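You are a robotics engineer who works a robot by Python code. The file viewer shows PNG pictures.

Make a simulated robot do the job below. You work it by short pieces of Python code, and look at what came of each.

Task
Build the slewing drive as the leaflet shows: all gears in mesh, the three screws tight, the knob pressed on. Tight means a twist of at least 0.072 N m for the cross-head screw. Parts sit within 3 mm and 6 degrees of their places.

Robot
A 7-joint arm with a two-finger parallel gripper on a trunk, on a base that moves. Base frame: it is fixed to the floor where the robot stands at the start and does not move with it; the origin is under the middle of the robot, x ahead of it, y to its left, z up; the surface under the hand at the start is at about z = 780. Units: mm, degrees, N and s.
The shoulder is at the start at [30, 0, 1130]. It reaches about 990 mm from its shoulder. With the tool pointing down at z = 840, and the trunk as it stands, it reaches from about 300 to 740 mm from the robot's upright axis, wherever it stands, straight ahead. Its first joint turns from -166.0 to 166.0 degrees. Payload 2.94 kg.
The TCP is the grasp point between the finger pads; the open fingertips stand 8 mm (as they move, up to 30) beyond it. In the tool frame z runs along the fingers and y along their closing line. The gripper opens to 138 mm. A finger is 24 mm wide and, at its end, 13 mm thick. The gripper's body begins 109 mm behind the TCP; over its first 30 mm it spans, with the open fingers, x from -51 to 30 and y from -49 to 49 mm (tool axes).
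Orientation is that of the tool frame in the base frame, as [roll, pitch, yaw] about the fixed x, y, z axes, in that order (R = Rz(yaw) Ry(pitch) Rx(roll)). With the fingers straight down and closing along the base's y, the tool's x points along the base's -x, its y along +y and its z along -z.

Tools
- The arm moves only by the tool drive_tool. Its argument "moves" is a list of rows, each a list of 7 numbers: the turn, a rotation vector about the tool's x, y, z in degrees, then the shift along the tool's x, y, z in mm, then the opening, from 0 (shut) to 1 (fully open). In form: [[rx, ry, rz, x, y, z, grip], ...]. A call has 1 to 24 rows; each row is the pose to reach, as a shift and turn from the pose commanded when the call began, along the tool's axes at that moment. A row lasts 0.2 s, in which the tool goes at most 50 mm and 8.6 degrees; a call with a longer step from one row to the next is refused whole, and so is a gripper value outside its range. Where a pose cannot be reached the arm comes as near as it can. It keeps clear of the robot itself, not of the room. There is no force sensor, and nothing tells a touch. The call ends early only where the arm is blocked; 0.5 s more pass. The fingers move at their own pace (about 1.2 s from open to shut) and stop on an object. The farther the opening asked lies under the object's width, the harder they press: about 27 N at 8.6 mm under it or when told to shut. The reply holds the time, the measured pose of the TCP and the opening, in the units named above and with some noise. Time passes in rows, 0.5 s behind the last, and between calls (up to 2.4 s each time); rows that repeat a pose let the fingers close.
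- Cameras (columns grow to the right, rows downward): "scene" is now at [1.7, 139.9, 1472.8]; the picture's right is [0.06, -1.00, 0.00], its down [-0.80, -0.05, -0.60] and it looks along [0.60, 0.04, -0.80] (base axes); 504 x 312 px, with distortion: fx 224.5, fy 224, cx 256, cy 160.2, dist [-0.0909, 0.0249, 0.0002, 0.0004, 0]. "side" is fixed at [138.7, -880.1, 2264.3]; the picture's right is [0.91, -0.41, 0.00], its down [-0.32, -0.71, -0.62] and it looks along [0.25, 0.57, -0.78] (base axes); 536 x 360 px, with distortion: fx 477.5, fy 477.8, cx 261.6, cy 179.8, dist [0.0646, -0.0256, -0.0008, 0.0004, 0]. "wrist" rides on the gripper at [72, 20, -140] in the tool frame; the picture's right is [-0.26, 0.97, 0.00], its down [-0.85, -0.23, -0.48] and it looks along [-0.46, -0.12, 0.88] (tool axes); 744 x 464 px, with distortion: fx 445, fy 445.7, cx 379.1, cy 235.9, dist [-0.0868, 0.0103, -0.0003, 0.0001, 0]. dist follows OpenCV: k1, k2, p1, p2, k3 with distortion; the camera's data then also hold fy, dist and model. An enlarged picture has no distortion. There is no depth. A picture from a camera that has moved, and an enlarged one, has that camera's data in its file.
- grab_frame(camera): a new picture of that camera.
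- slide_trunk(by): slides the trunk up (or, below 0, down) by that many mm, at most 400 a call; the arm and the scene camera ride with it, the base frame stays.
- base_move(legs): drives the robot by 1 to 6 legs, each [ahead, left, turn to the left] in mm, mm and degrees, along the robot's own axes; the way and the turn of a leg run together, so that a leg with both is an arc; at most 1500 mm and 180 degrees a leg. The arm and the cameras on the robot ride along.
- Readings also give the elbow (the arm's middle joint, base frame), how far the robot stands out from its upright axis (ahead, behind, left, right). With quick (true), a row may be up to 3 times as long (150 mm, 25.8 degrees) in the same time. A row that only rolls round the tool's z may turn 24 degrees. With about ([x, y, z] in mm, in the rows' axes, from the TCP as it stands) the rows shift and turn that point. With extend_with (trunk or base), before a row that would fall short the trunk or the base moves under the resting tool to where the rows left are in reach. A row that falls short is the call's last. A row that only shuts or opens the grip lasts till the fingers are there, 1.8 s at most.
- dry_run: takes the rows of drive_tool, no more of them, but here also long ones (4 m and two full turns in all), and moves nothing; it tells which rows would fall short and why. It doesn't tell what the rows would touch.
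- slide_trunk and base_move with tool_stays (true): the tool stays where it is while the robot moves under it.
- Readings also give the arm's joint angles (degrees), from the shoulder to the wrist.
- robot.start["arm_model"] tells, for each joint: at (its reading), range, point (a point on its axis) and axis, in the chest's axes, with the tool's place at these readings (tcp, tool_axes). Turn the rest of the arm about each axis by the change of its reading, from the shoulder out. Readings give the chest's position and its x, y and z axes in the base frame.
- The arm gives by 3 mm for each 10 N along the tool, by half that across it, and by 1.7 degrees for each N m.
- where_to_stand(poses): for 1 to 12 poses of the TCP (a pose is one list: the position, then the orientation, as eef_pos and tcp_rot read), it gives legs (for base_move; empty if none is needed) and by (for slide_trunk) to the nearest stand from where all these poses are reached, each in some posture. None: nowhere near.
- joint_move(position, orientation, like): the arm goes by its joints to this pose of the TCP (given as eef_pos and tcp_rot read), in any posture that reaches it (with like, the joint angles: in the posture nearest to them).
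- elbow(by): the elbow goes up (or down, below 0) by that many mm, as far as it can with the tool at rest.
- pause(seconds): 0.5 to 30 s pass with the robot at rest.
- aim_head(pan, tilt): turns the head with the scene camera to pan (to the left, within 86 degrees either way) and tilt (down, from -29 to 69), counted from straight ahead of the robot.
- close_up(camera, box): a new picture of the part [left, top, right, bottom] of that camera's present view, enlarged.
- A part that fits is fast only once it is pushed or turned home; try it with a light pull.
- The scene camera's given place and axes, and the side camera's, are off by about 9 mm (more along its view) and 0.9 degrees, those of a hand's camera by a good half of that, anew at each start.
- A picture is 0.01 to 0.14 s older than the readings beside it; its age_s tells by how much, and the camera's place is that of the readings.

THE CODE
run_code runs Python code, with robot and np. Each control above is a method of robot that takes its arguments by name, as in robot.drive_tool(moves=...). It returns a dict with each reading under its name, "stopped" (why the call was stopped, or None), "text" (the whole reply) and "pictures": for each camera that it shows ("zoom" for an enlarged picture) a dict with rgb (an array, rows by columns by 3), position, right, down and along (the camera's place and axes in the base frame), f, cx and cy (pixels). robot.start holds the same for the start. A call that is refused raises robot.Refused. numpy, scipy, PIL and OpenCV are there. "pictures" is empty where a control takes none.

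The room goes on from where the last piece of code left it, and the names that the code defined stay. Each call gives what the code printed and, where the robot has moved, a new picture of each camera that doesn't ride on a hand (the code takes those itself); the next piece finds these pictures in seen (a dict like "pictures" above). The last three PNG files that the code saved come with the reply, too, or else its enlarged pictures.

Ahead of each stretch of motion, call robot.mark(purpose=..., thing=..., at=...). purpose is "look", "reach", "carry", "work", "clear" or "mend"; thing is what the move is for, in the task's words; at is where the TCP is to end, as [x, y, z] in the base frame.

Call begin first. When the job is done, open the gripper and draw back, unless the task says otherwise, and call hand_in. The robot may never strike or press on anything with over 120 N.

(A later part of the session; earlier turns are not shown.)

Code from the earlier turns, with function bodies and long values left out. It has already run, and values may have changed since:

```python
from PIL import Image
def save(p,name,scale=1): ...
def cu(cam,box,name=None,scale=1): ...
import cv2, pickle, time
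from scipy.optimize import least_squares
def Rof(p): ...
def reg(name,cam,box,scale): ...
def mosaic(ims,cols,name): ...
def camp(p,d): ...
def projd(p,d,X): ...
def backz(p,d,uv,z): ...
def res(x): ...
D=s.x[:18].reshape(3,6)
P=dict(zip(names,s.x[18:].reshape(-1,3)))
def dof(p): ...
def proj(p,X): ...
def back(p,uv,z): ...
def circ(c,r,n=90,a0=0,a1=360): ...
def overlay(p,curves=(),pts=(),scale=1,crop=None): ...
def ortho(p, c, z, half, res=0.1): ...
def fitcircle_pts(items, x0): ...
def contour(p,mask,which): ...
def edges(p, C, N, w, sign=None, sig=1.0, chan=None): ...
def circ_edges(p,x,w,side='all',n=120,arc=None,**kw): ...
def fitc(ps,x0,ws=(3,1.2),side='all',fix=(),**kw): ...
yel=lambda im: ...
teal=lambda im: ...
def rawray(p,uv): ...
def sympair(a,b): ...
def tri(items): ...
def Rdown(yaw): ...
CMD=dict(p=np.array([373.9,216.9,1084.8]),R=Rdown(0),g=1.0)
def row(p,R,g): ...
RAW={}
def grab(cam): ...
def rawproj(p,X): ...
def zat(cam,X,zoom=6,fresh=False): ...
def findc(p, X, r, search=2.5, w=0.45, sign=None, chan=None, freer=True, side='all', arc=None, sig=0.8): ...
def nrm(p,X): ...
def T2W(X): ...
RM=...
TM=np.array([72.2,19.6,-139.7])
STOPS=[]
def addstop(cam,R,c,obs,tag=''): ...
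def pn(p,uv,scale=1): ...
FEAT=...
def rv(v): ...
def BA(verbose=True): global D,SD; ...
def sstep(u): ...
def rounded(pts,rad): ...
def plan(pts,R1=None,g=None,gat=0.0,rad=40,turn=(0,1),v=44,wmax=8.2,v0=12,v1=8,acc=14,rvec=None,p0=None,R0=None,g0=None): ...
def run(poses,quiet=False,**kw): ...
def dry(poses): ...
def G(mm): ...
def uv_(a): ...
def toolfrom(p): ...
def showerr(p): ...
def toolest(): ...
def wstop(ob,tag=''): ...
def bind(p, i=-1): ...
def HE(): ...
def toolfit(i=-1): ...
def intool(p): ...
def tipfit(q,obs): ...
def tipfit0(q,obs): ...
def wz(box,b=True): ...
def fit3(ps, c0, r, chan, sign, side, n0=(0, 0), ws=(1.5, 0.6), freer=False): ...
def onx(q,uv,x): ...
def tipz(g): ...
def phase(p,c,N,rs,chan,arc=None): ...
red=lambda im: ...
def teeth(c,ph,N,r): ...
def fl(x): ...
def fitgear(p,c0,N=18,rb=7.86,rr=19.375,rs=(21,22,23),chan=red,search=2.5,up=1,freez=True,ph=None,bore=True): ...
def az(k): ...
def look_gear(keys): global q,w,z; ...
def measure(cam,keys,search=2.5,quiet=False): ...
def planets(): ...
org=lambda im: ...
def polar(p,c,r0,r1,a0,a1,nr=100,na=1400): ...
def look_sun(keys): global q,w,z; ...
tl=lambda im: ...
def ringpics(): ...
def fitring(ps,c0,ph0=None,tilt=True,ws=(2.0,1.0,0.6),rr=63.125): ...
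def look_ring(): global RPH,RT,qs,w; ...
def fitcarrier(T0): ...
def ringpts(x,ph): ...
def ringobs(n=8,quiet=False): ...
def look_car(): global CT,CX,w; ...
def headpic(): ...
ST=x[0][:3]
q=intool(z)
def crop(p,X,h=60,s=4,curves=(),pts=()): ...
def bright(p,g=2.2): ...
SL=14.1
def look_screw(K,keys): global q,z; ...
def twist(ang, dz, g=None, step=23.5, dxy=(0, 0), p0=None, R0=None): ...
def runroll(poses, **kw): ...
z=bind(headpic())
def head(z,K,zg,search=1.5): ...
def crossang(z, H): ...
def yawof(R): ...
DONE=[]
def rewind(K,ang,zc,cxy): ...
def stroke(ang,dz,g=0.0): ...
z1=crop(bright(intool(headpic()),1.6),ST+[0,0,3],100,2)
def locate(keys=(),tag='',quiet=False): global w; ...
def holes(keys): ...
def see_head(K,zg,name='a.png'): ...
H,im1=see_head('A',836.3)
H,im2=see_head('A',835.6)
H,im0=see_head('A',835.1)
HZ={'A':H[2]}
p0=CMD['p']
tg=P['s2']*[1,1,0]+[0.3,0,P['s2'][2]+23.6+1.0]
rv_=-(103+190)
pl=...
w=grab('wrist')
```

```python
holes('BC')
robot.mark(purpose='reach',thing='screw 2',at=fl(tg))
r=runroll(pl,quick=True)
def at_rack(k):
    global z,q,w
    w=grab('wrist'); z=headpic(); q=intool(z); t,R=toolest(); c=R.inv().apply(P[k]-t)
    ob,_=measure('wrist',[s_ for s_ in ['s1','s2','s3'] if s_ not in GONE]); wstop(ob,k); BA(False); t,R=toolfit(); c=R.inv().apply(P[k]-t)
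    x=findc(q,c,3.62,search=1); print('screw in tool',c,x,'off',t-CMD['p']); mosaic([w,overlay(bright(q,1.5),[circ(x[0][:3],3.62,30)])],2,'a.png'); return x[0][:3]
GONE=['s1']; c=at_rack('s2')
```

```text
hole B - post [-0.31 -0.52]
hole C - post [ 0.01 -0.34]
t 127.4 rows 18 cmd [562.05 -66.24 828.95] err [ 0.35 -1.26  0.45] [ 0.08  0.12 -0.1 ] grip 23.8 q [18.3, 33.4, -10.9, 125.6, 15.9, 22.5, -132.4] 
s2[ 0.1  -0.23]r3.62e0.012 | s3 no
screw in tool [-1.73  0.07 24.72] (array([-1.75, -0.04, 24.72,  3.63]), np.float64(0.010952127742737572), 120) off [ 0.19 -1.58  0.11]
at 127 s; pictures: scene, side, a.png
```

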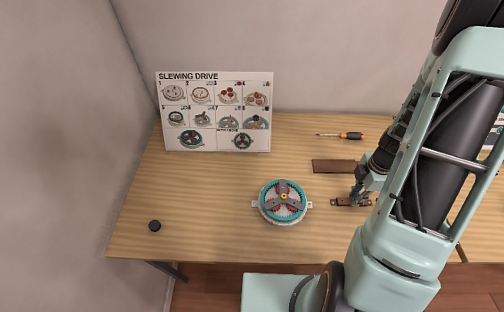

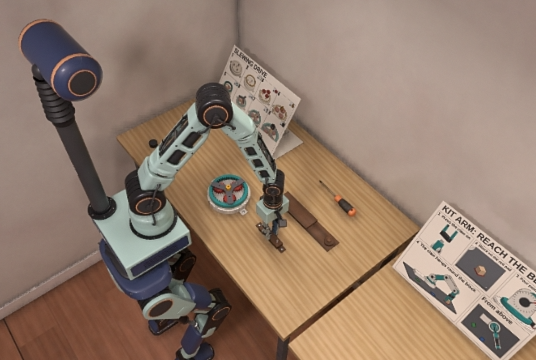

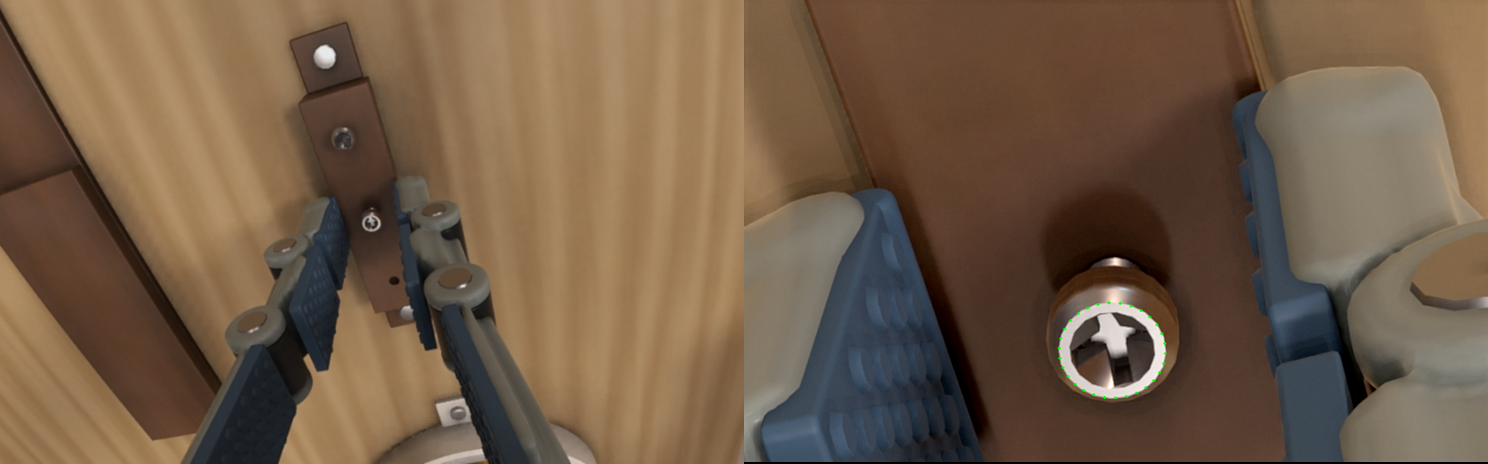

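```python
def pick_screw(c,name):
    global ST,z,q
    dx=c[0]-np.clip(c[0],-0.35,0.35); tg=CMD['p']+CMD['R'].apply([dx,0.6*c[1],c[2]-22.6])
    robot.mark(purpose='reach',thing=name,at=fl(tg))
    r=run([(tg,CMD['R'],CMD['g']),(tg,CMD['R'],CMD['g']),(tg,CMD['R'],0.0)])
    return r
r=pick_screw(c,'screw 2')
w=grab('wrist'); ob,_=measure('wrist',['s3']); wstop(ob,'s2 grip'); BA(False); t,R=toolfit(); c2=R.inv().apply(P['s2']-t)
z=headpic(); q=intool(z); x=findc(q,[c2[0],0,c2[2]],3.62,sign=-1,search=1.5); print(c2,x); ST=x[0][:3]
assert 8<r['grip_width']<10
save(overlay(bright(q,1.5),[circ(ST,3.62,30)]),'a.png')
```

```text
t 128.7 rows 3 cmd [561.76 -64.88 826.83] err [-0.26 -0.02  0.27] [-0.02  0.1  -0.1 ] grip 9.1 q [16.9, 33.6, -12.2, 125.8, 18.0, 22.2, -134.1] chest z 1130.4 
s3 no
[ 0.34 -0.01 22.66] (array([ 0.6 ,  0.09, 22.66,  3.64]), np.float64(0.017918388077426073), 111)
at 129 s; pictures: scene, side, a.png
```

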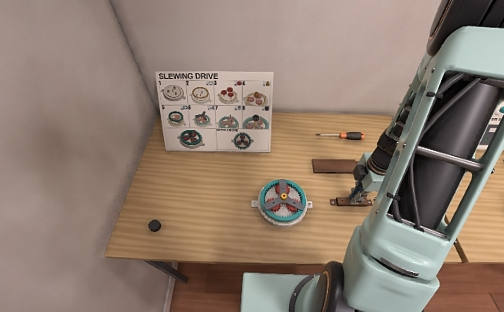

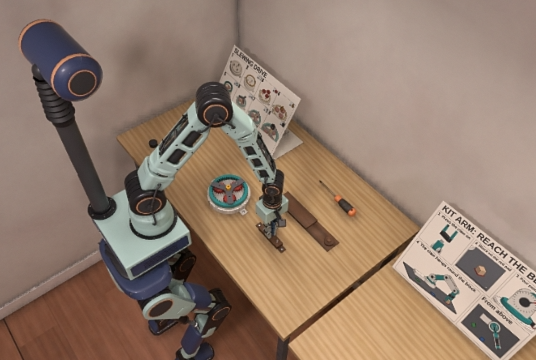

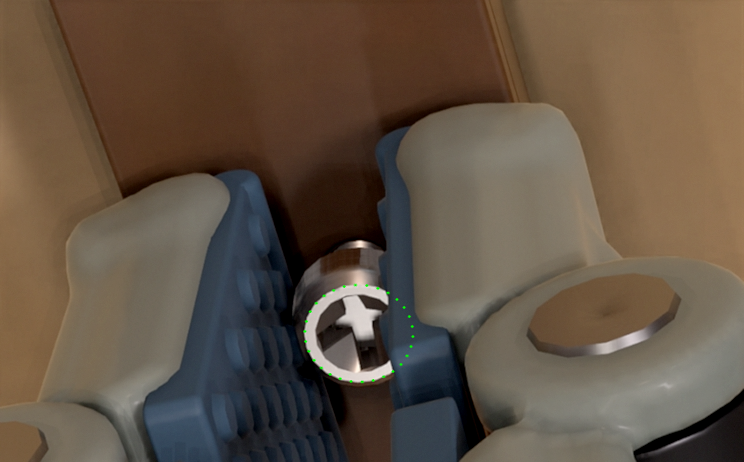

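```python
ST=np.array([0.5,0.06,22.9]); GONE.append('s2')
def carry_screw(K,name,yaw):
    R1=Rdown(yaw); pre=(0.6*P['h'+K]+0.4*P['p'+K])-R1.apply(ST); pre[2]=830.55+3.2+SL+ST[2]; pre+=[0.2,0.8,0]; p0=CMD['p']
    robot.mark(purpose='carry',thing=name,at=fl(pre))
    return run(plan([[*p0[:2],895],[*pre[:2],900],pre],R1,rad=22,turn=(0.2,0.85),v=36,v0=4,v1=3,acc=7))
r=carry_screw('B','screw 2',165)
t,R,h,p_=look_screw('B',[])
```

```text
t 132.6 rows 17 cmd [467.03 191.65 870.75] err [ 0.57 -0.75  0.95] [ 0.19 -0.05 -0.1 ] grip 9.1 q [-14.9, 20.1, 2.2, 138.3, -1.6, 21.5, -133.7] chest z 1129.8 
loc cost 1.5 off [-0.31 -0.62  0.08] [ 0.26 -0.    0.02]
hole - tip (tool) [0.42 0.26 3.51] post - tip [-0.12  0.42  9.44]
at 133 s; pictures: scene, side, a.png
```

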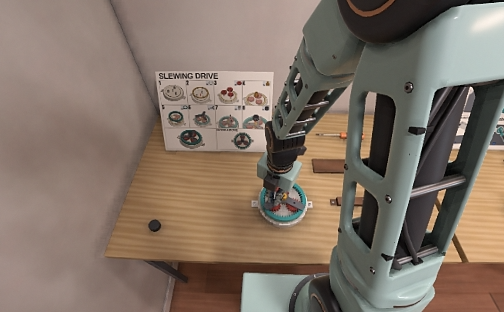

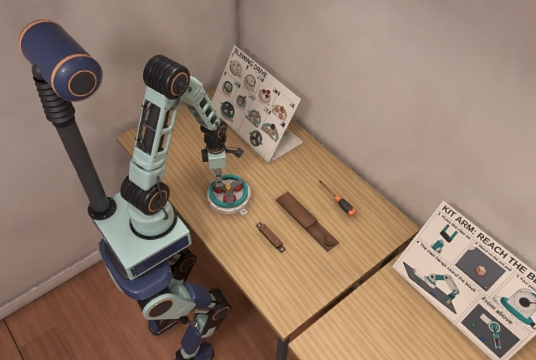

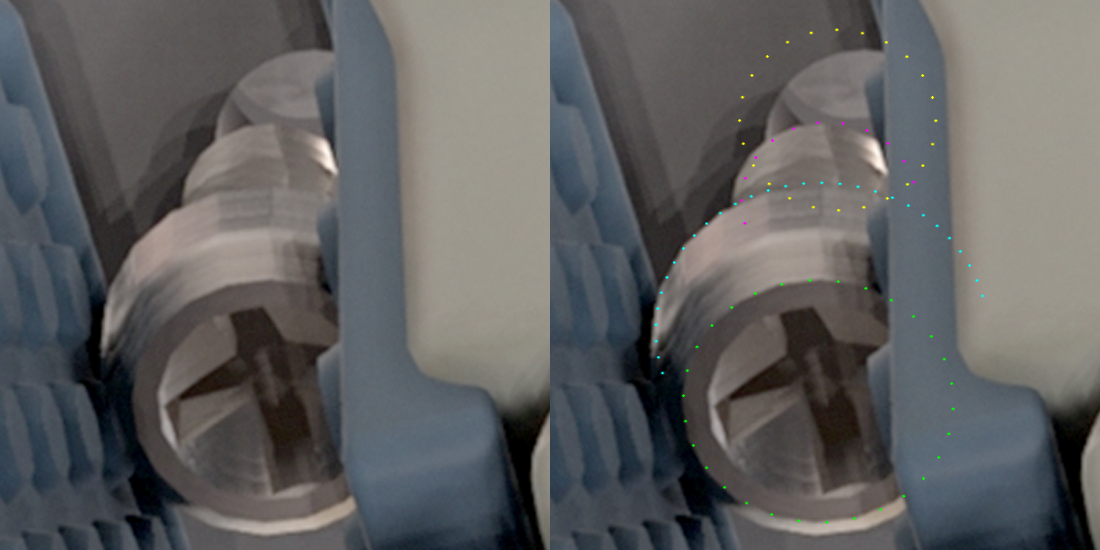

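```python
ims=[]
for nm_,X,r_ in [('hC',P['hC'],2.86),('headA',np.array([*P['pA'][:2],835.06]),3.62),('hub',np.array([*P['pin'][:2],842.8]),8.0),('bL',P['bL'],4.27),('bR',P['bR'],4.27),('s3',P['s3'],3.62)]:
    u,v=rawproj(w,X)[0]
    if not(0<u<744 and 0<v<464): print(nm_,'out'); continue
    p=bind(zat('wrist',X)); x,e,n=findc(p,X,r_); print(nm_,x[:2]-X[:2],x[3],e); ims.append(crop(p,X,150,1,[circ(X,r_,24)]))
print('hC-pC',P['hC']-P['pC'])
mosaic([w['rgb'][:300,200:500]]+ims,4,'a.png')
```

```text
hC [-0.43 -0.24] 2.8734454972378534 0.005573294776347382
headA [0.   0.04] 3.6169874160590214 0.01100450290153665
hub [-0.29 -0.2 ] 8.005028655686745 0.011281054028826176
bL [0.34 0.45] 4.377205975225844 0.0813504226090016
bR out
s3 out
hC-pC [ 0.44 -0.04  5.88]
at 133 s; pictures: a.png
```

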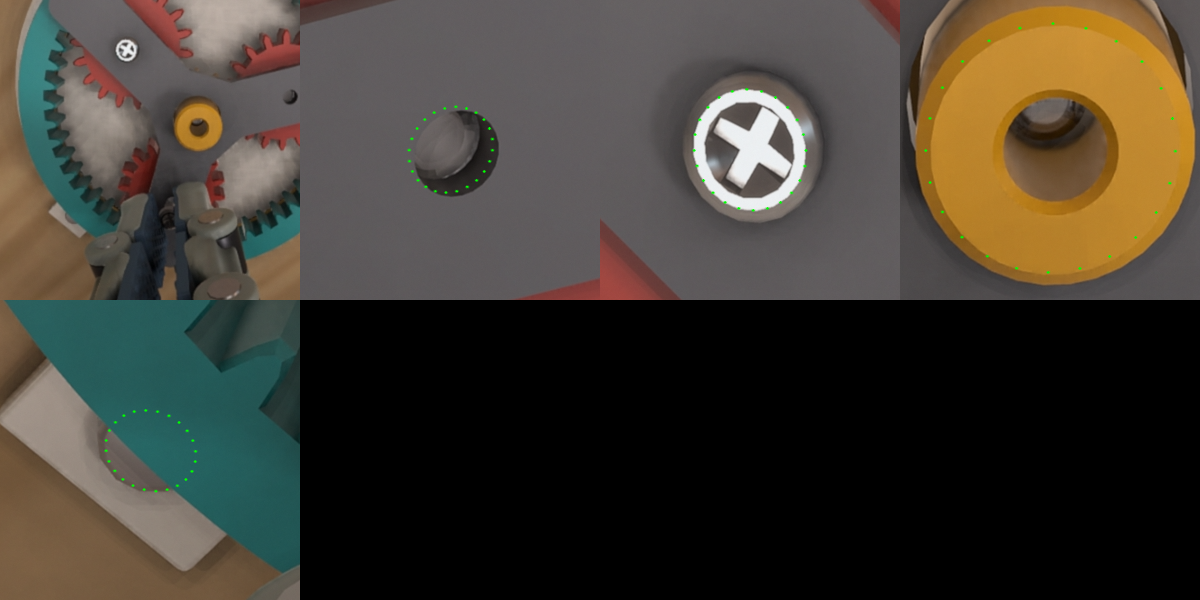

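```python
HO={'B':np.array([-0.31,-0.52,6.1]),'C':np.array([0.01,-0.3,6.1]),'A':np.array([0,0,6.1])}
def seth():
    for k in 'ABC': P['h'+k]=P['p'+k]+HO[k]
seth()
def nudge(d,name,n=2):
    p0=CMD['p']; R0=CMD['R']; d=np.array(d,float); robot.mark(purpose='carry',thing=name,at=fl(p0+R0.apply(d)))
    return run([(p0+R0.apply([d[0],d[1],d[2]*u]),R0,CMD['g']) for u in {1:[1],2:[.65,1],3:[.4,.8,1],4:[.25,.55,.85,1],5:[.17,.4,.65,.88,1]}[n]])
r=nudge([-0.15,0.6,3.0],'screw 2')
t,R,h,p_=look_screw('B',[])
```

```text
t 133.3 rows 2 cmd [466.73 191.11 867.75] err [-0.93 -0.61 -0.65] [ 0.22  0.04 -0.1 ] grip 9.1 q [-14.9, 20.7, 2.2, 138.3, -1.7, 20.9, -133.6] chest z 1129.8 
loc cost 1.8 off [ 0.02 -0.44 -0.61] [0.24 0.02 0.01]
hole - tip (tool) [-0.41  0.61 -0.36] post - tip [-0.24  0.05  5.74]
at 133 s; pictures: scene, side, a.png
```

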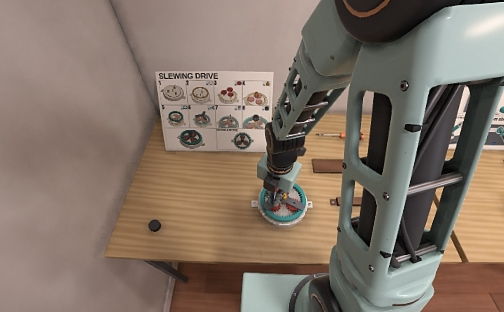

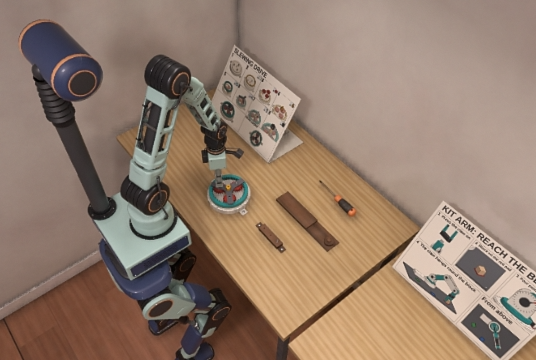

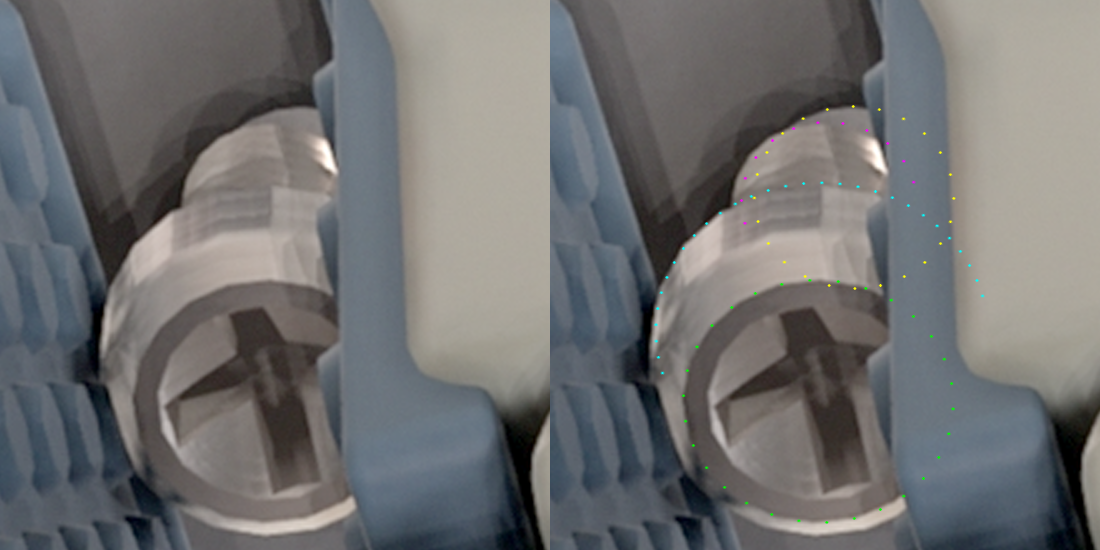

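```python
r=nudge([-0.25,0.35,3.3],'screw 2',3)
t,R,h,p_=look_screw('B',[])
```

```text
t 134.0 rows 3 cmd [466.4  190.83 864.45] err [-0.    0.57  0.65] [ 0.22  0.04 -0.1 ] grip 9.1 q [-15.0, 21.1, 2.2, 138.6, -1.7, 20.3, -133.5] chest z 1129.8 
loc cost 2.6 off [-0.97 -0.56  0.03] [ 0.22  0.06 -0.  ]
hole - tip (tool) [ 0.79 -0.14 -3.01] post - tip [ 0.97 -0.7   3.09]
at 134 s; pictures: scene, side, a.png
```

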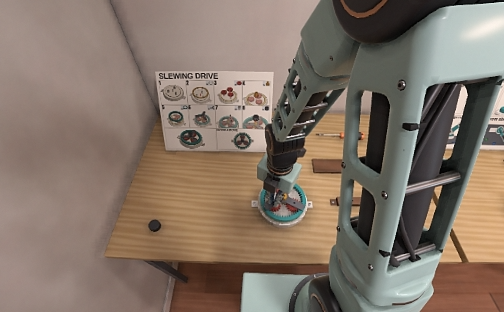

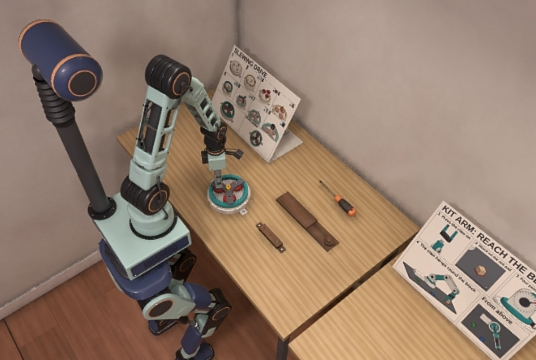

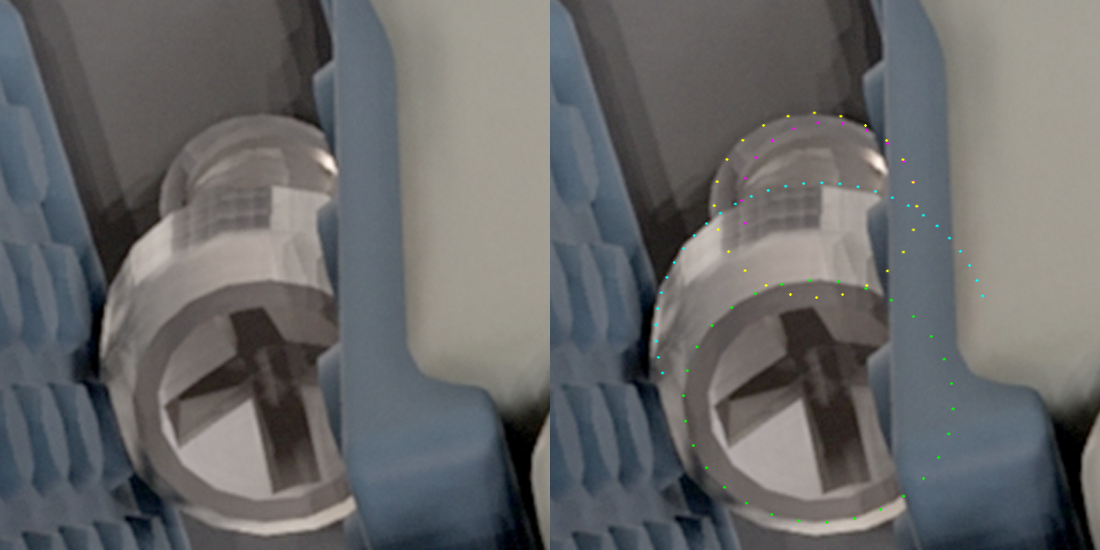

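```python
r=nudge([0.4,-0.35,3.5],'screw 2',3)
t,R,h,p_=look_screw('B',[])
```

```text
t 134.8 rows 3 cmd [466.88 191.07 860.95] err [1.02 0.63 0.65] [ 0.19 -0.05 -0.1 ] grip 9.1 q [-15.1, 21.8, 2.1, 138.4, -1.9, 19.7, -133.3] chest z 1129.8 
loc cost 3.4 off [-0.59 -0.23 -0.22] [ 0.19 -0.01 -0.02]
hole - tip (tool) [ 0.05  0.61 -6.77] post - tip [ 0.22  0.05 -0.67]
at 135 s; pictures: scene, side, a.png
```

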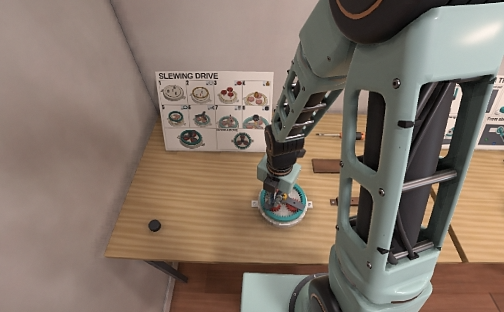

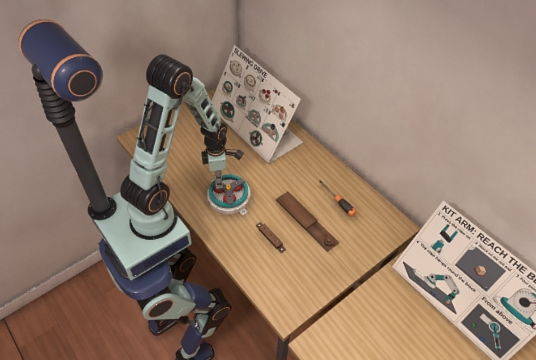

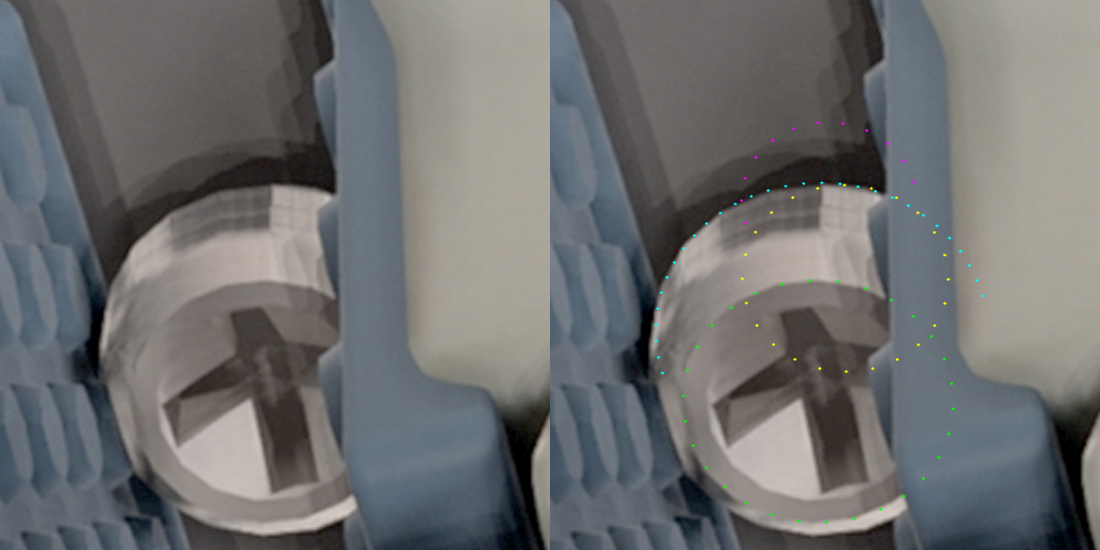

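```python
CB=P['pB'][:2]+[0.3,0.55]; print(CB,CMD['p'])
robot.mark(purpose='work',thing='screw 2',at=[*fl(CB),860.0])
r=runroll(twist(340,1.0,dxy=CB-CMD['p'][:2]))
r=rewind('B',340,861.3,CB); H,im1=see_head('B',837.6); holes('C')
```

```text
[467.27 191.22] [466.88 191.07 860.95]
t 138.3 rows 16 cmd [467.27 191.22 859.95] err [-0.47 -0.22 -0.35] [0.3  0.03 0.  ] grip 9.1 q [-77.0, 49.6, -69.7, 138.3, 72.0, 48.9, 140.8] 
t 142.3 rows 17 cmd [467.27 191.22 861.3 ] err [ 0.43 -0.92 -0.3 ] [-0.26  0.17  0.3 ] grip 16.1 q [-16.3, 22.1, 0.8, 138.0, -1.1, 20.3, -134.4] 
loc cost 1.0 off [ 0.14 -1.39 -0.06] [-0.24  0.2   0.33]
head z 837.51 side [0.02 0.03] r 3.6 0.013 cross 7.5 yaw 165.3 tool-post [  0.44  -0.84 861.24]
hole C - post [ 0.57 -0.1 ]
at 142 s; pictures: scene, side, a.png
```

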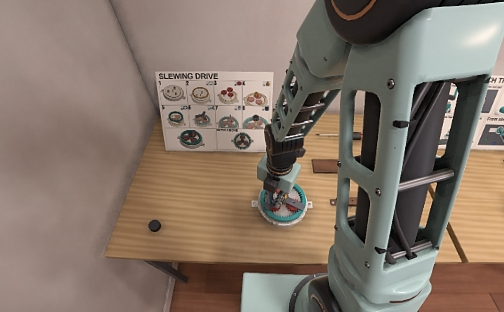

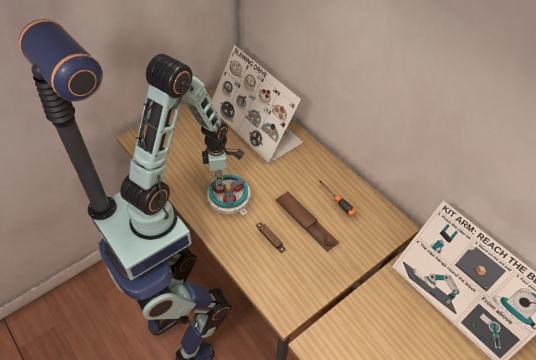

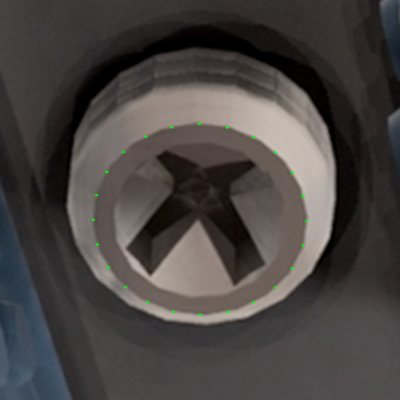

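```python
robot.mark(purpose='work',thing='screw 2',at=[*fl(CB),860.1])
r=stroke(360,0.78); r=rewind('B',360,861.1,CB); H,im1=see_head('B',836.7)
assert H[2]<837.1
r=stroke(360,0.78); r=rewind('B',360,860.9,CB); H,im2=see_head('B',835.9)
r=stroke(360,0.78); r=run([(CMD['p'],CMD['R'],G(16))]); H,im3=see_head('B',835.2); holes('C'); HZ['B']=H[2]
mosaic([im1,im2,im3],3,'a.png')
```

```text
t 146.8 rows 18 cmd [467.27 191.22 860.52] err [0.43 0.78 1.38] [-0.12 -0.07 -0.2 ] grip 8.7 q [-78.7, 52.5, -72.3, 138.2, 73.4, 52.0, 160.2] 
t 151.2 rows 18 cmd [467.27 191.22 861.1 ] err [ 0.33 -0.32 -0.1 ] [-0.2  -0.36  0.1 ] grip 15.5 q [-17.0, 22.0, 0.4, 138.4, -1.3, 19.5, -133.8] 
loc cost 0.9 off [-0.25 -0.65 -0.72] [-0.17 -0.31  0.14]
head z 836.74 side [-0. -0.] r 3.6 0.011 cross 8.4 yaw 165.1 tool-post [  0.05  -0.1  860.38]
t 155.6 rows 18 cmd [467.27 191.22 860.32] err [ 0.23 -0.12  0.18] [-0.05 -0.19  0.1 ] grip 8.9 q [-78.7, 52.6, -72.2, 138.3, 73.6, 52.0, 159.8] 
t 160.0 rows 18 cmd [467.27 191.22 860.9 ] err [ 0.53 -0.52  0.1 ] [-0.05 -0.19  0.1 ] grip 15.6 q [-17.4, 22.0, -0.2, 138.3, -0.6, 19.5, -134.6] 
loc cost 0.9 off [-0.1  -0.93 -0.52] [-0.1  -0.21  0.13]
head z 835.95 side [-0.01 -0.01] r 3.6 0.014 cross 10.9 yaw 165.1 tool-post [  0.2   -0.38 860.38]
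t 164.4 rows 18 cmd [467.27 191.22 860.12] err [-0.17  0.38  0.08] [-0.03 -0.1  -0.  ] grip 8.7 q [-78.9, 53.2, -72.5, 138.2, 74.1, 52.5, 159.7] 
t 165.0 rows 1 cmd [467.27 191.22 860.12] err [-0.27  0.68  0.58] [ 0.07 -0.12 -0.1 ] grip 15.7 q [-78.9, 53.1, -72.6, 138.2, 74.0, 52.5, 159.8] chest z 1129.5 
loc cost 1.2 off [-0.04 -0.32  0.16] [ 0.03 -0.12 -0.01]
head z 835.12 side [0.01 0.01] r 3.6 0.012 cross 12.1 yaw 165.0 tool-post [  0.26   0.23 860.28]
hole C - post [0.68 0.01]
at 165 s; pictures: scene, side, a.png
```

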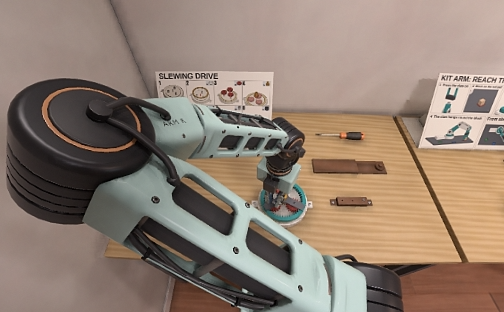

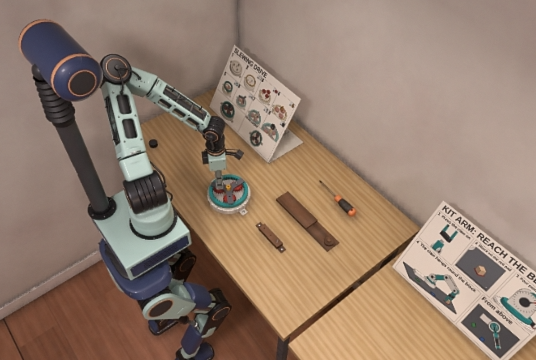

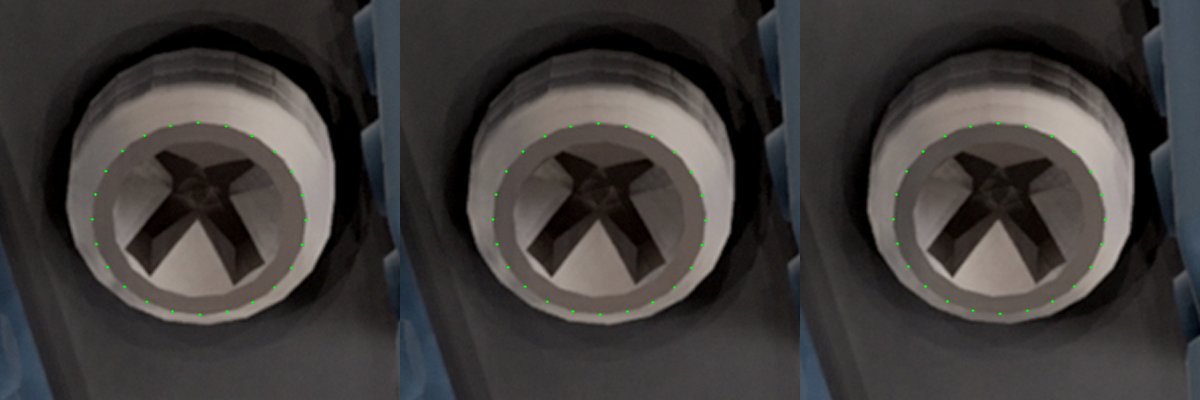

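```python
HO['C']=np.array([0.68,0.01,6.1])
p0=CMD['p']; tg=P['s3']*[1,1,0]+[0.0,0.9,P['s3'][2]+23.2]; print(tg)
pl=plan([[*p0[:2],900],[*tg[:2],885],tg],Rdown(103),G(24),gat=0.3,rad=25,turn=(0.05,0.85),v=32,v1=3,acc=11,rvec=[0,0,-298],wmax=23); print(len(pl),(pl[-1][1]*Rdown(103).inv()).magnitude())
robot.mark(purpose='reach',thing='screw 3',at=fl(tg))
r=runroll(pl,quick=True)
c=at_rack('s3'); seth()
```

```text
[ 570.59 -100.15  827.56]
19 5.69264521444821e-16
t 169.3 rows 19 cmd [ 570.59 -100.15  827.56] err [-0.89  1.05 -0.06] [-0.16  0.27 -0.  ] grip 23.7 q [23.2, 34.8, -10.0, 122.3, 13.7, 23.9, -134.2] 
s3[ 0.25 -0.22]r3.62e0.011
screw in tool [ 1.27 -0.29 23.03] (array([ 1.33, -0.35, 23.03,  3.62]), np.float64(0.011768804570098101), 120) off [-0.52  0.46 -0.17]
at 169 s; pictures: scene, side, a.png
```

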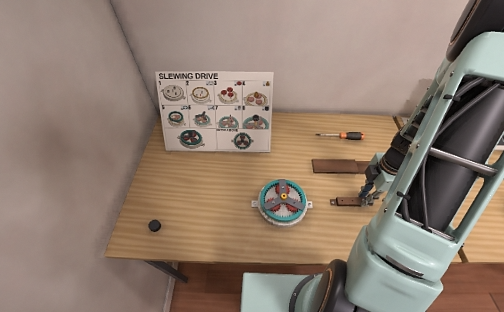

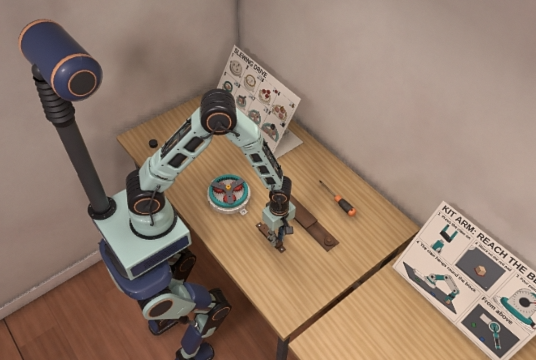

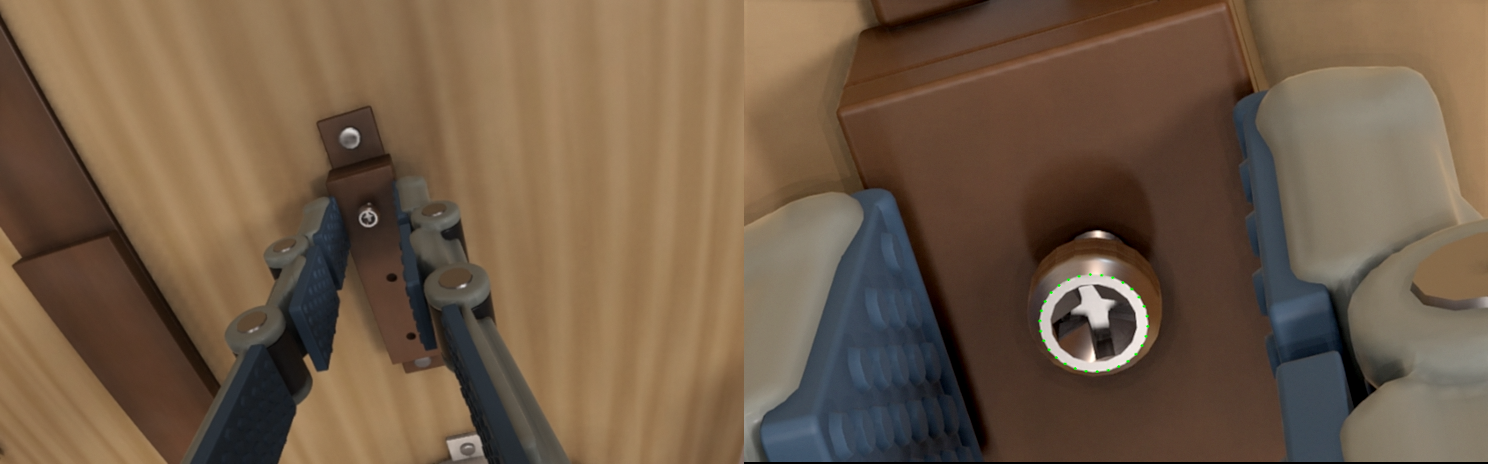

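```python
r=pick_screw(c-[0.15,0,0],'screw 3')
w=grab('wrist'); t,R=toolest(); c2=R.inv().apply(P['s3']-t)
z=headpic(); q=intool(z); x=findc(q,[0,0,0.5*(c2[2]+22.7)],3.62,sign=-1,search=1.8); print(c2,x); ST=x[0][:3]
assert 8<r['grip_width']<10 and x[1]<0.05
GONE.append('s3'); seth()
r=carry_screw('C','screw 3',155)
t,R,h,p_=look_screw('C',[])
```

```text
t 170.3 rows 3 cmd [ 570.97 -100.91  827.13] err [ 1.03  0.31 -0.63] [-0.16  0.27 -0.1 ] grip 9.0 q [23.4, 35.0, -9.9, 122.2, 13.7, 23.8, -134.3] chest z 1129.7 
[ 0.67 -0.11 22.14] (array([ 0.11,  0.06, 22.42,  3.64]), np.float64(0.01721722202897391), 112)
t 174.0 rows 16 cmd [483.51 128.71 870.27] err [ 0.09 -1.21 -0.47] [ 0.22  0.01 -0.  ] grip 9.0 q [-2.0, 19.4, 3.3, 140.2, -2.6, 20.5, -134.7] chest z 1129.5 
loc cost 2.2 off [-0.38 -1.41 -0.44] [0.27 0.02 0.04]
hole - tip (tool) [ 0.24 -0.58  2.78] post - tip [-0.36 -0.26  8.88]
at 174 s; pictures: scene, side, a.png
```

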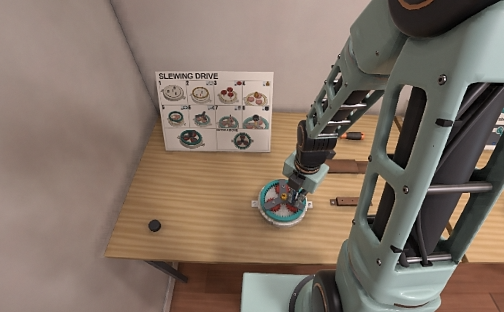

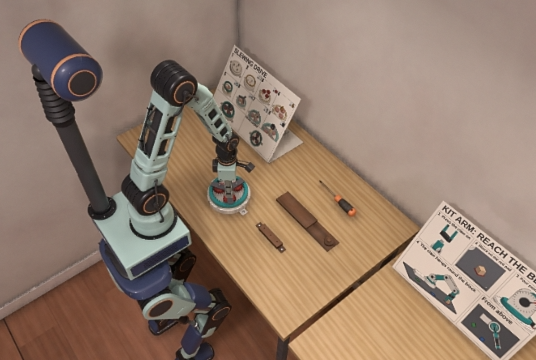

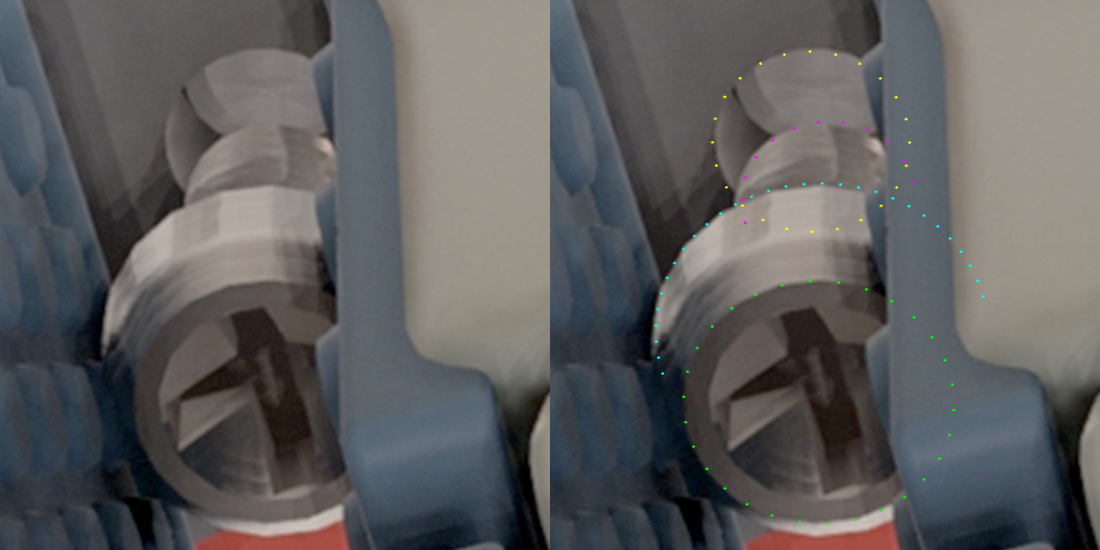

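```python
r=nudge([0.05,-0.25,5.3],'screw 3',4)
t,R,h,p_=look_screw('C',[])
```

```text
t 175.2 rows 4 cmd [483.66 128.91 864.97] err [-2.66 -0.11  0.53] [ 0.22  0.01 -0.  ] grip 9.0 q [-4.6, 20.3, 0.6, 140.3, -0.1, 19.3, -136.9] chest z 1131.0 
loc cost 2.0 off [-1.22 -1.29  0.1 ] [ 0.22 -0.02  0.05]
hole - tip (tool) [ 0.96 -0.62 -1.97] post - tip [ 0.36 -0.3   4.13]
at 175 s; pictures: scene, side, a.png
```

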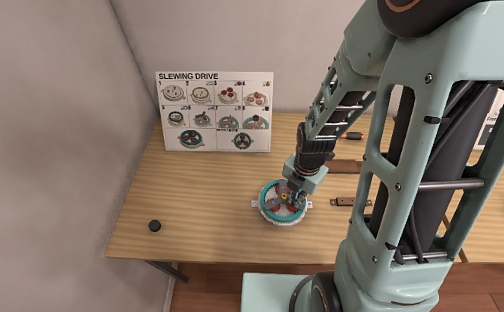

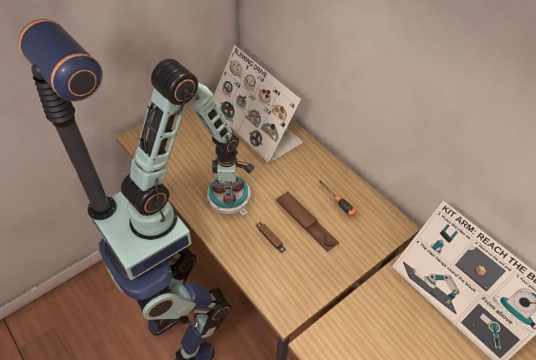

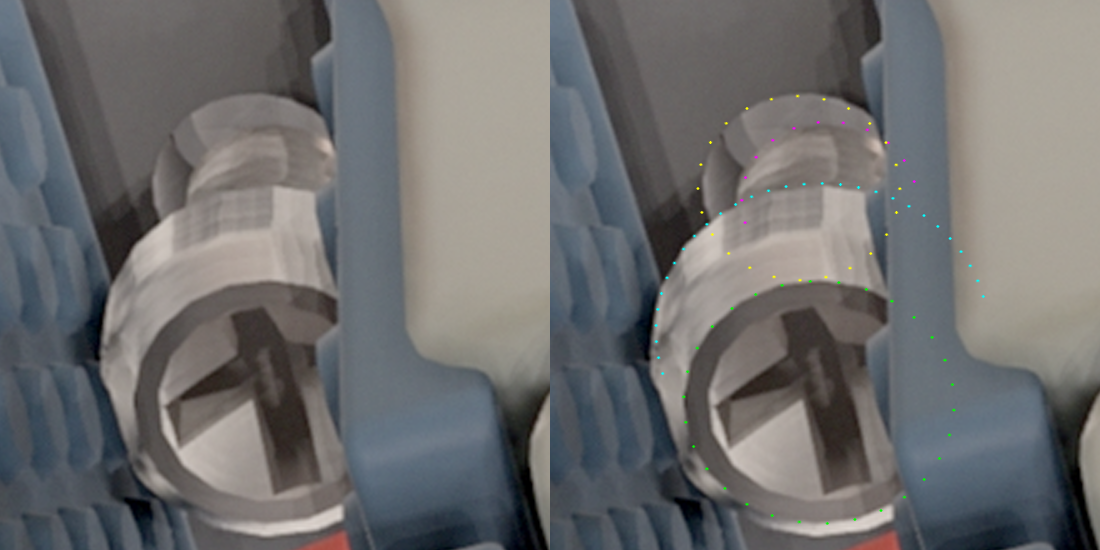

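```python
r=nudge([0.15,-0.1,4.7],'screw 3',3)
t,R,h,p_=look_screw('C',[])
```

```text
t 176.0 rows 3 cmd [483.84 128.94 860.27] err [-1.34 -0.14 -0.07] [ 0.22  0.01 -0.  ] grip 9.0 q [-4.5, 21.3, 0.7, 140.2, -0.2, 18.5, -136.8] chest z 1131.0 
loc cost 70.3 off [-1.77 -1.77  0.59] [0.01 0.15 0.03]
hole - tip (tool) [ 1.14 -1.34 -6.19] post - tip [ 0.54 -1.05 -0.09]
at 176 s; pictures: scene, side, a.png
```

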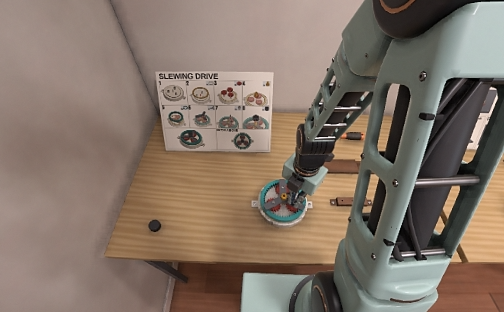

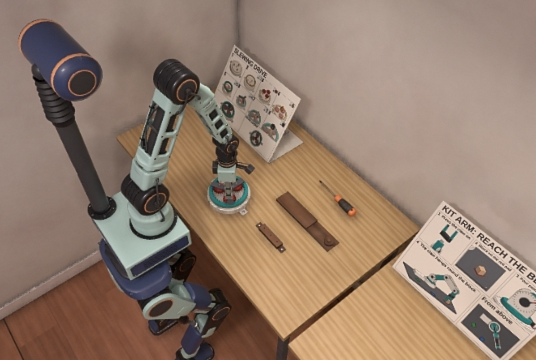

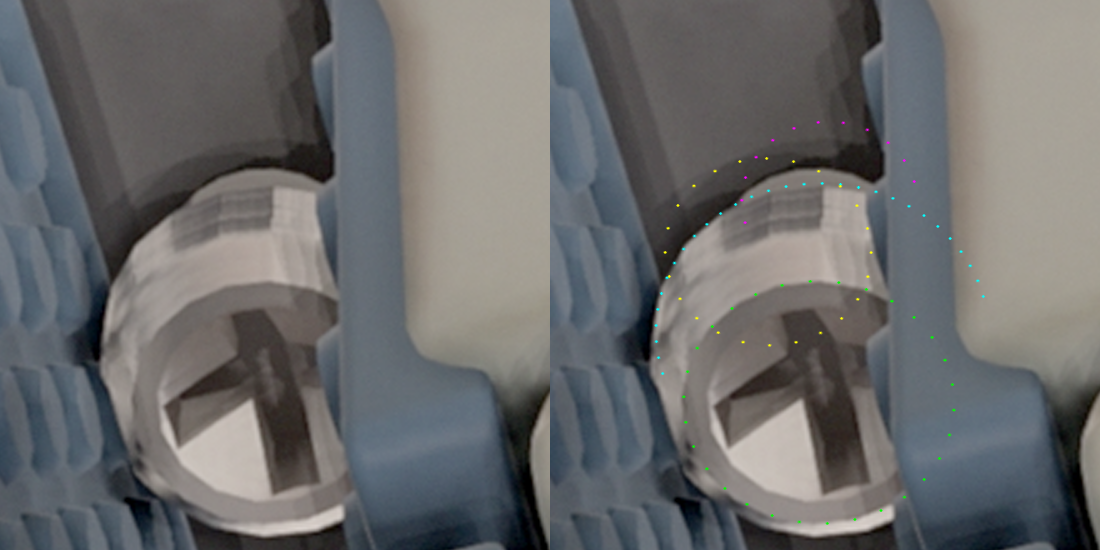

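```python
for k in 'AB': P['H'+k]=np.array([*P['p'+k][:2],HZ[k]]); FEAT['H'+k]=(3.61,None)
P['hub']=np.array([492.85,163.42,842.8])
STOPS.pop()
w=grab('wrist'); print(measure('wrist',['HA','HB'],search=3)[0].keys()); ringobs(); ringobs(n=6)
save(w,'a.png')
```

```text
HA[-1.95 -1.68]r3.61e0.011 | HB no
dict_keys(['HA'])
ring [-1.67 -0.3  -2.17] [ 3.29 -1.73] 0.075 256
ring [-1.7  -0.08 -2.63] [ 2.75 -0.28] 0.085 176
at 176 s; pictures: a.png
```

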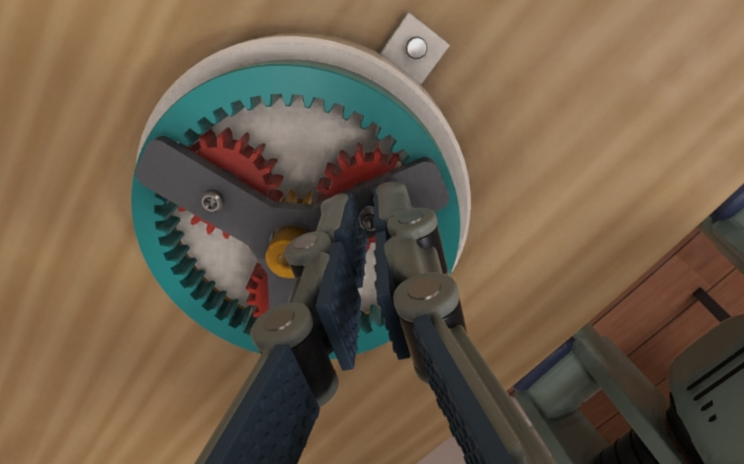

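```python
_zat=zat
def zat(cam,X,zoom=6,fresh=False):
    q_=_zat(cam,X,zoom,fresh)
    if RAW[cam].get('over'):
        for k in ['position','right','down','along']: q_[k]=RAW[cam][k]
    return q_
def setpose(p,t,R):
    Rc=R.as_matrix()@RM; p['position']=t+R.apply(TM); p['right'],p['down'],p['along']=Rc.T; p['over']=True
def locate(keys=(),tag='',quiet=False,ring=True):
    global w
    w=grab('wrist'); t0,R0=toolest(); tg_=0.55*t0+0.45*(CMD['p']+[-0.3,-0.6,0])
    addstop('wrist',R0.as_matrix()@RM,t0+R0.apply(TM),{},tag); st=STOPS[-1]; setpose(w,tg_,R0)
    for it in range(2):
        ob={k:(v[0],v[1],6e-4) for k,v in ringobs(quiet=True).items()} if ring else {}
        ob.update(measure('wrist',keys,search=2.8,quiet=True)[0]); st['obs']=ob
        X=np.array([P[k] for k in ob]); o=np.array(list(ob.values()))
        def f(e):
            d=D[2]+e; q_=(X-st['c']-st['R']@d[:3])@(st['R']@rv(d[3:])); return np.r_[((q_[:,:2]/q_[:,2:]-o[:,:2])/o[:,2:]).ravel(),e/np.array([.6]*3+[.07]*3)]
        s=least_squares(f,np.zeros(6),loss='soft_l1',f_scale=2); st['e']=s.x; t,R=toolfit()
        if s.cost<8: break
        setpose(w,t,R)
    if not quiet: print('loc cost',round(s.cost,1),[k for k in ob if k[0]!='g'],'off',t-CMD['p'],np.degrees((R*CMD['R'].inv()).as_rotvec()))
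    return t,R
t,R,h,p_=look_screw('C',['HA'])
```

```text
loc cost 4.3 ['HA'] off [-1.06 -0.98 -0.04] [ 0.17 -0.01  0.07]
hole - tip (tool) [ 0.79 -0.21 -6.82] post - tip [ 0.18  0.11 -0.72]
at 176 s; pictures: a.png
```

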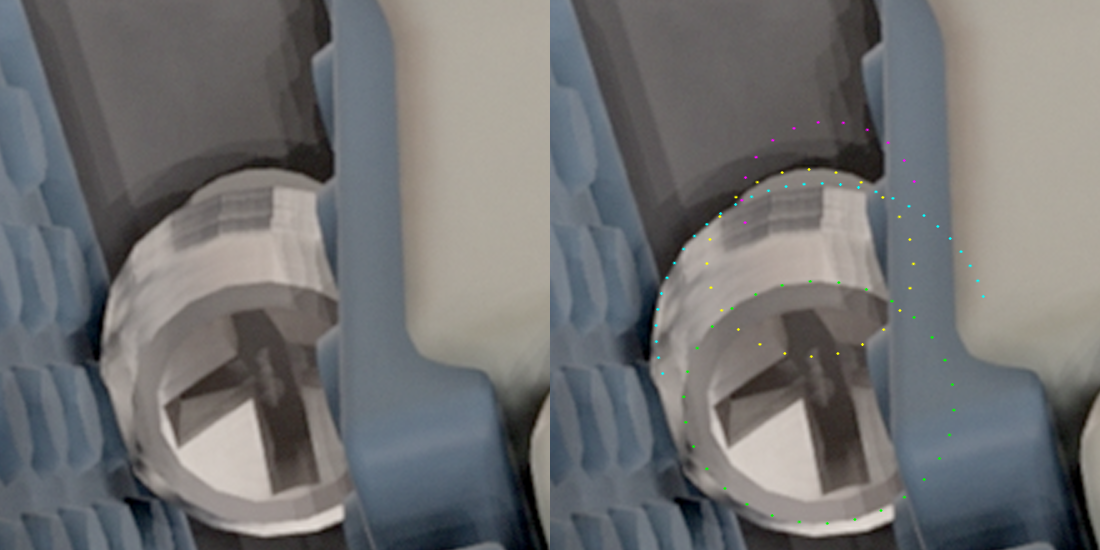

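```python
CC_=P['pC'][:2]+[0.5,0.7]; print(CC_)
robot.mark(purpose='work',thing='screw 3',at=[*fl(CC_),859.8])
r=runroll(twist(350,0.8,dxy=CC_-CMD['p'][:2]))
r=rewind('C',350,861.3,CC_); H,im0=see_head('C',837.5); assert H[2]<838
r=stroke(360,0.78); r=rewind('C',360,861.1,CC_); H1,im1=see_head('C',H[2]-0.8)
assert H1[2]<H[2]-0.5
r=stroke(360,0.78); r=rewind('C',360,860.9,CC_); H,im2=see_head('C',H1[2]-0.8)
r=stroke(360,0.78); r=rewind('C',360,860.6,CC_); H,im3=see_head('C',H[2]-0.8)
mosaic([im0,im1,im2,im3],4,'a.png')
```

```text
[483.47 128.5 ]
t 179.7 rows 16 cmd [483.47 128.5  859.47] err [-1.17 -0.7   0.63] [-0.1   0.03  0.  ] grip 9.0 q [-66.8, 49.5, -70.8, 140.2, 72.7, 48.8, 148.1] 
t 184.1 rows 17 cmd [483.47 128.5  861.3 ] err [-0.07  0.6  -0.3 ] [-0.08 -0.18  0.3 ] grip 15.9 q [-5.3, 21.0, 0.2, 140.2, -0.7, 18.6, -136.5] 
loc cost 1.6 [] off [-0.14 -0.54 -0.8 ] [-0.06 -0.16  0.42]
head z 837.29 side [0.04 0.04] r 3.6 0.011 cross 73.8 yaw 155.4 tool-post [  0.36   0.16 860.5 ]
t 188.7 rows 18 cmd [483.47 128.5  860.52] err [-0.27 -0.4  -0.22] [ 0.22  0.01 -0.1 ] grip 8.8 q [-67.6, 51.2, -72.2, 140.3, 73.9, 50.6, 157.2] 
t 193.2 rows 18 cmd [483.47 128.5  861.1 ] err [-0.47 -0.6   0.  ] [-0.05  0.13  0.  ] grip 16.2 q [-4.5, 21.2, 1.0, 140.1, -1.5, 18.9, -135.5] 
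loc cost 4.1 [] off [-0.59 -0.47 -0.51] [-0.1   0.07  0.21]
head z 836.47 side [0.02 0.03] r 3.6 0.013 cross 76.9 yaw 155.2 tool-post [ -0.09   0.23 860.59]
t 197.7 rows 18 cmd [483.47 128.5  860.32] err [-0.27 -0.5   0.88] [ 0.1  -0.27 -0.3 ] grip 8.7 q [-67.8, 51.9, -72.7, 140.3, 74.4, 51.4, 157.0] 
t 201.9 rows 18 cmd [483.47 128.5  860.9 ] err [-1.47  0.    0.2 ] [-0.09  0.04  0.4 ] grip 15.6 q [-5.8, 21.2, -0.6, 140.1, 0.4, 18.8, -137.7] 
loc cost 2.9 [] off [ 0.15 -0.97 -0.36] [-0.08 -0.01  0.49]
head z 835.74 side [0.04 0.04] r 3.6 0.012 cross 81.5 yaw 155.5 tool-post [  0.65  -0.27 860.54]
t 206.3 rows 18 cmd [483.47 128.5  860.12] err [-0.87  0.4  -0.32] [ 0.1  -0.27 -0.1 ] grip 8.8 q [-68.0, 52.4, -72.7, 140.3, 74.9, 51.5, 156.6] 
t 210.6 rows 18 cmd [483.47 128.5  860.6 ] err [-0.57  0.5   0.8 ] [0.04 0.09 0.4 ] grip 15.7 q [-6.1, 21.3, -0.7, 140.1, 0.7, 18.8, -137.7] 
loc cost 2.4 [] off [-0.5  -0.11 -0.24] [-0.02  0.08  0.44]
head z 834.93 side [0.01 0.01] r 3.6 0.012 cross 86.8 yaw 155.4 tool-post [  0.     0.59 860.36]
at 211 s; pictures: scene, side, a.png
```

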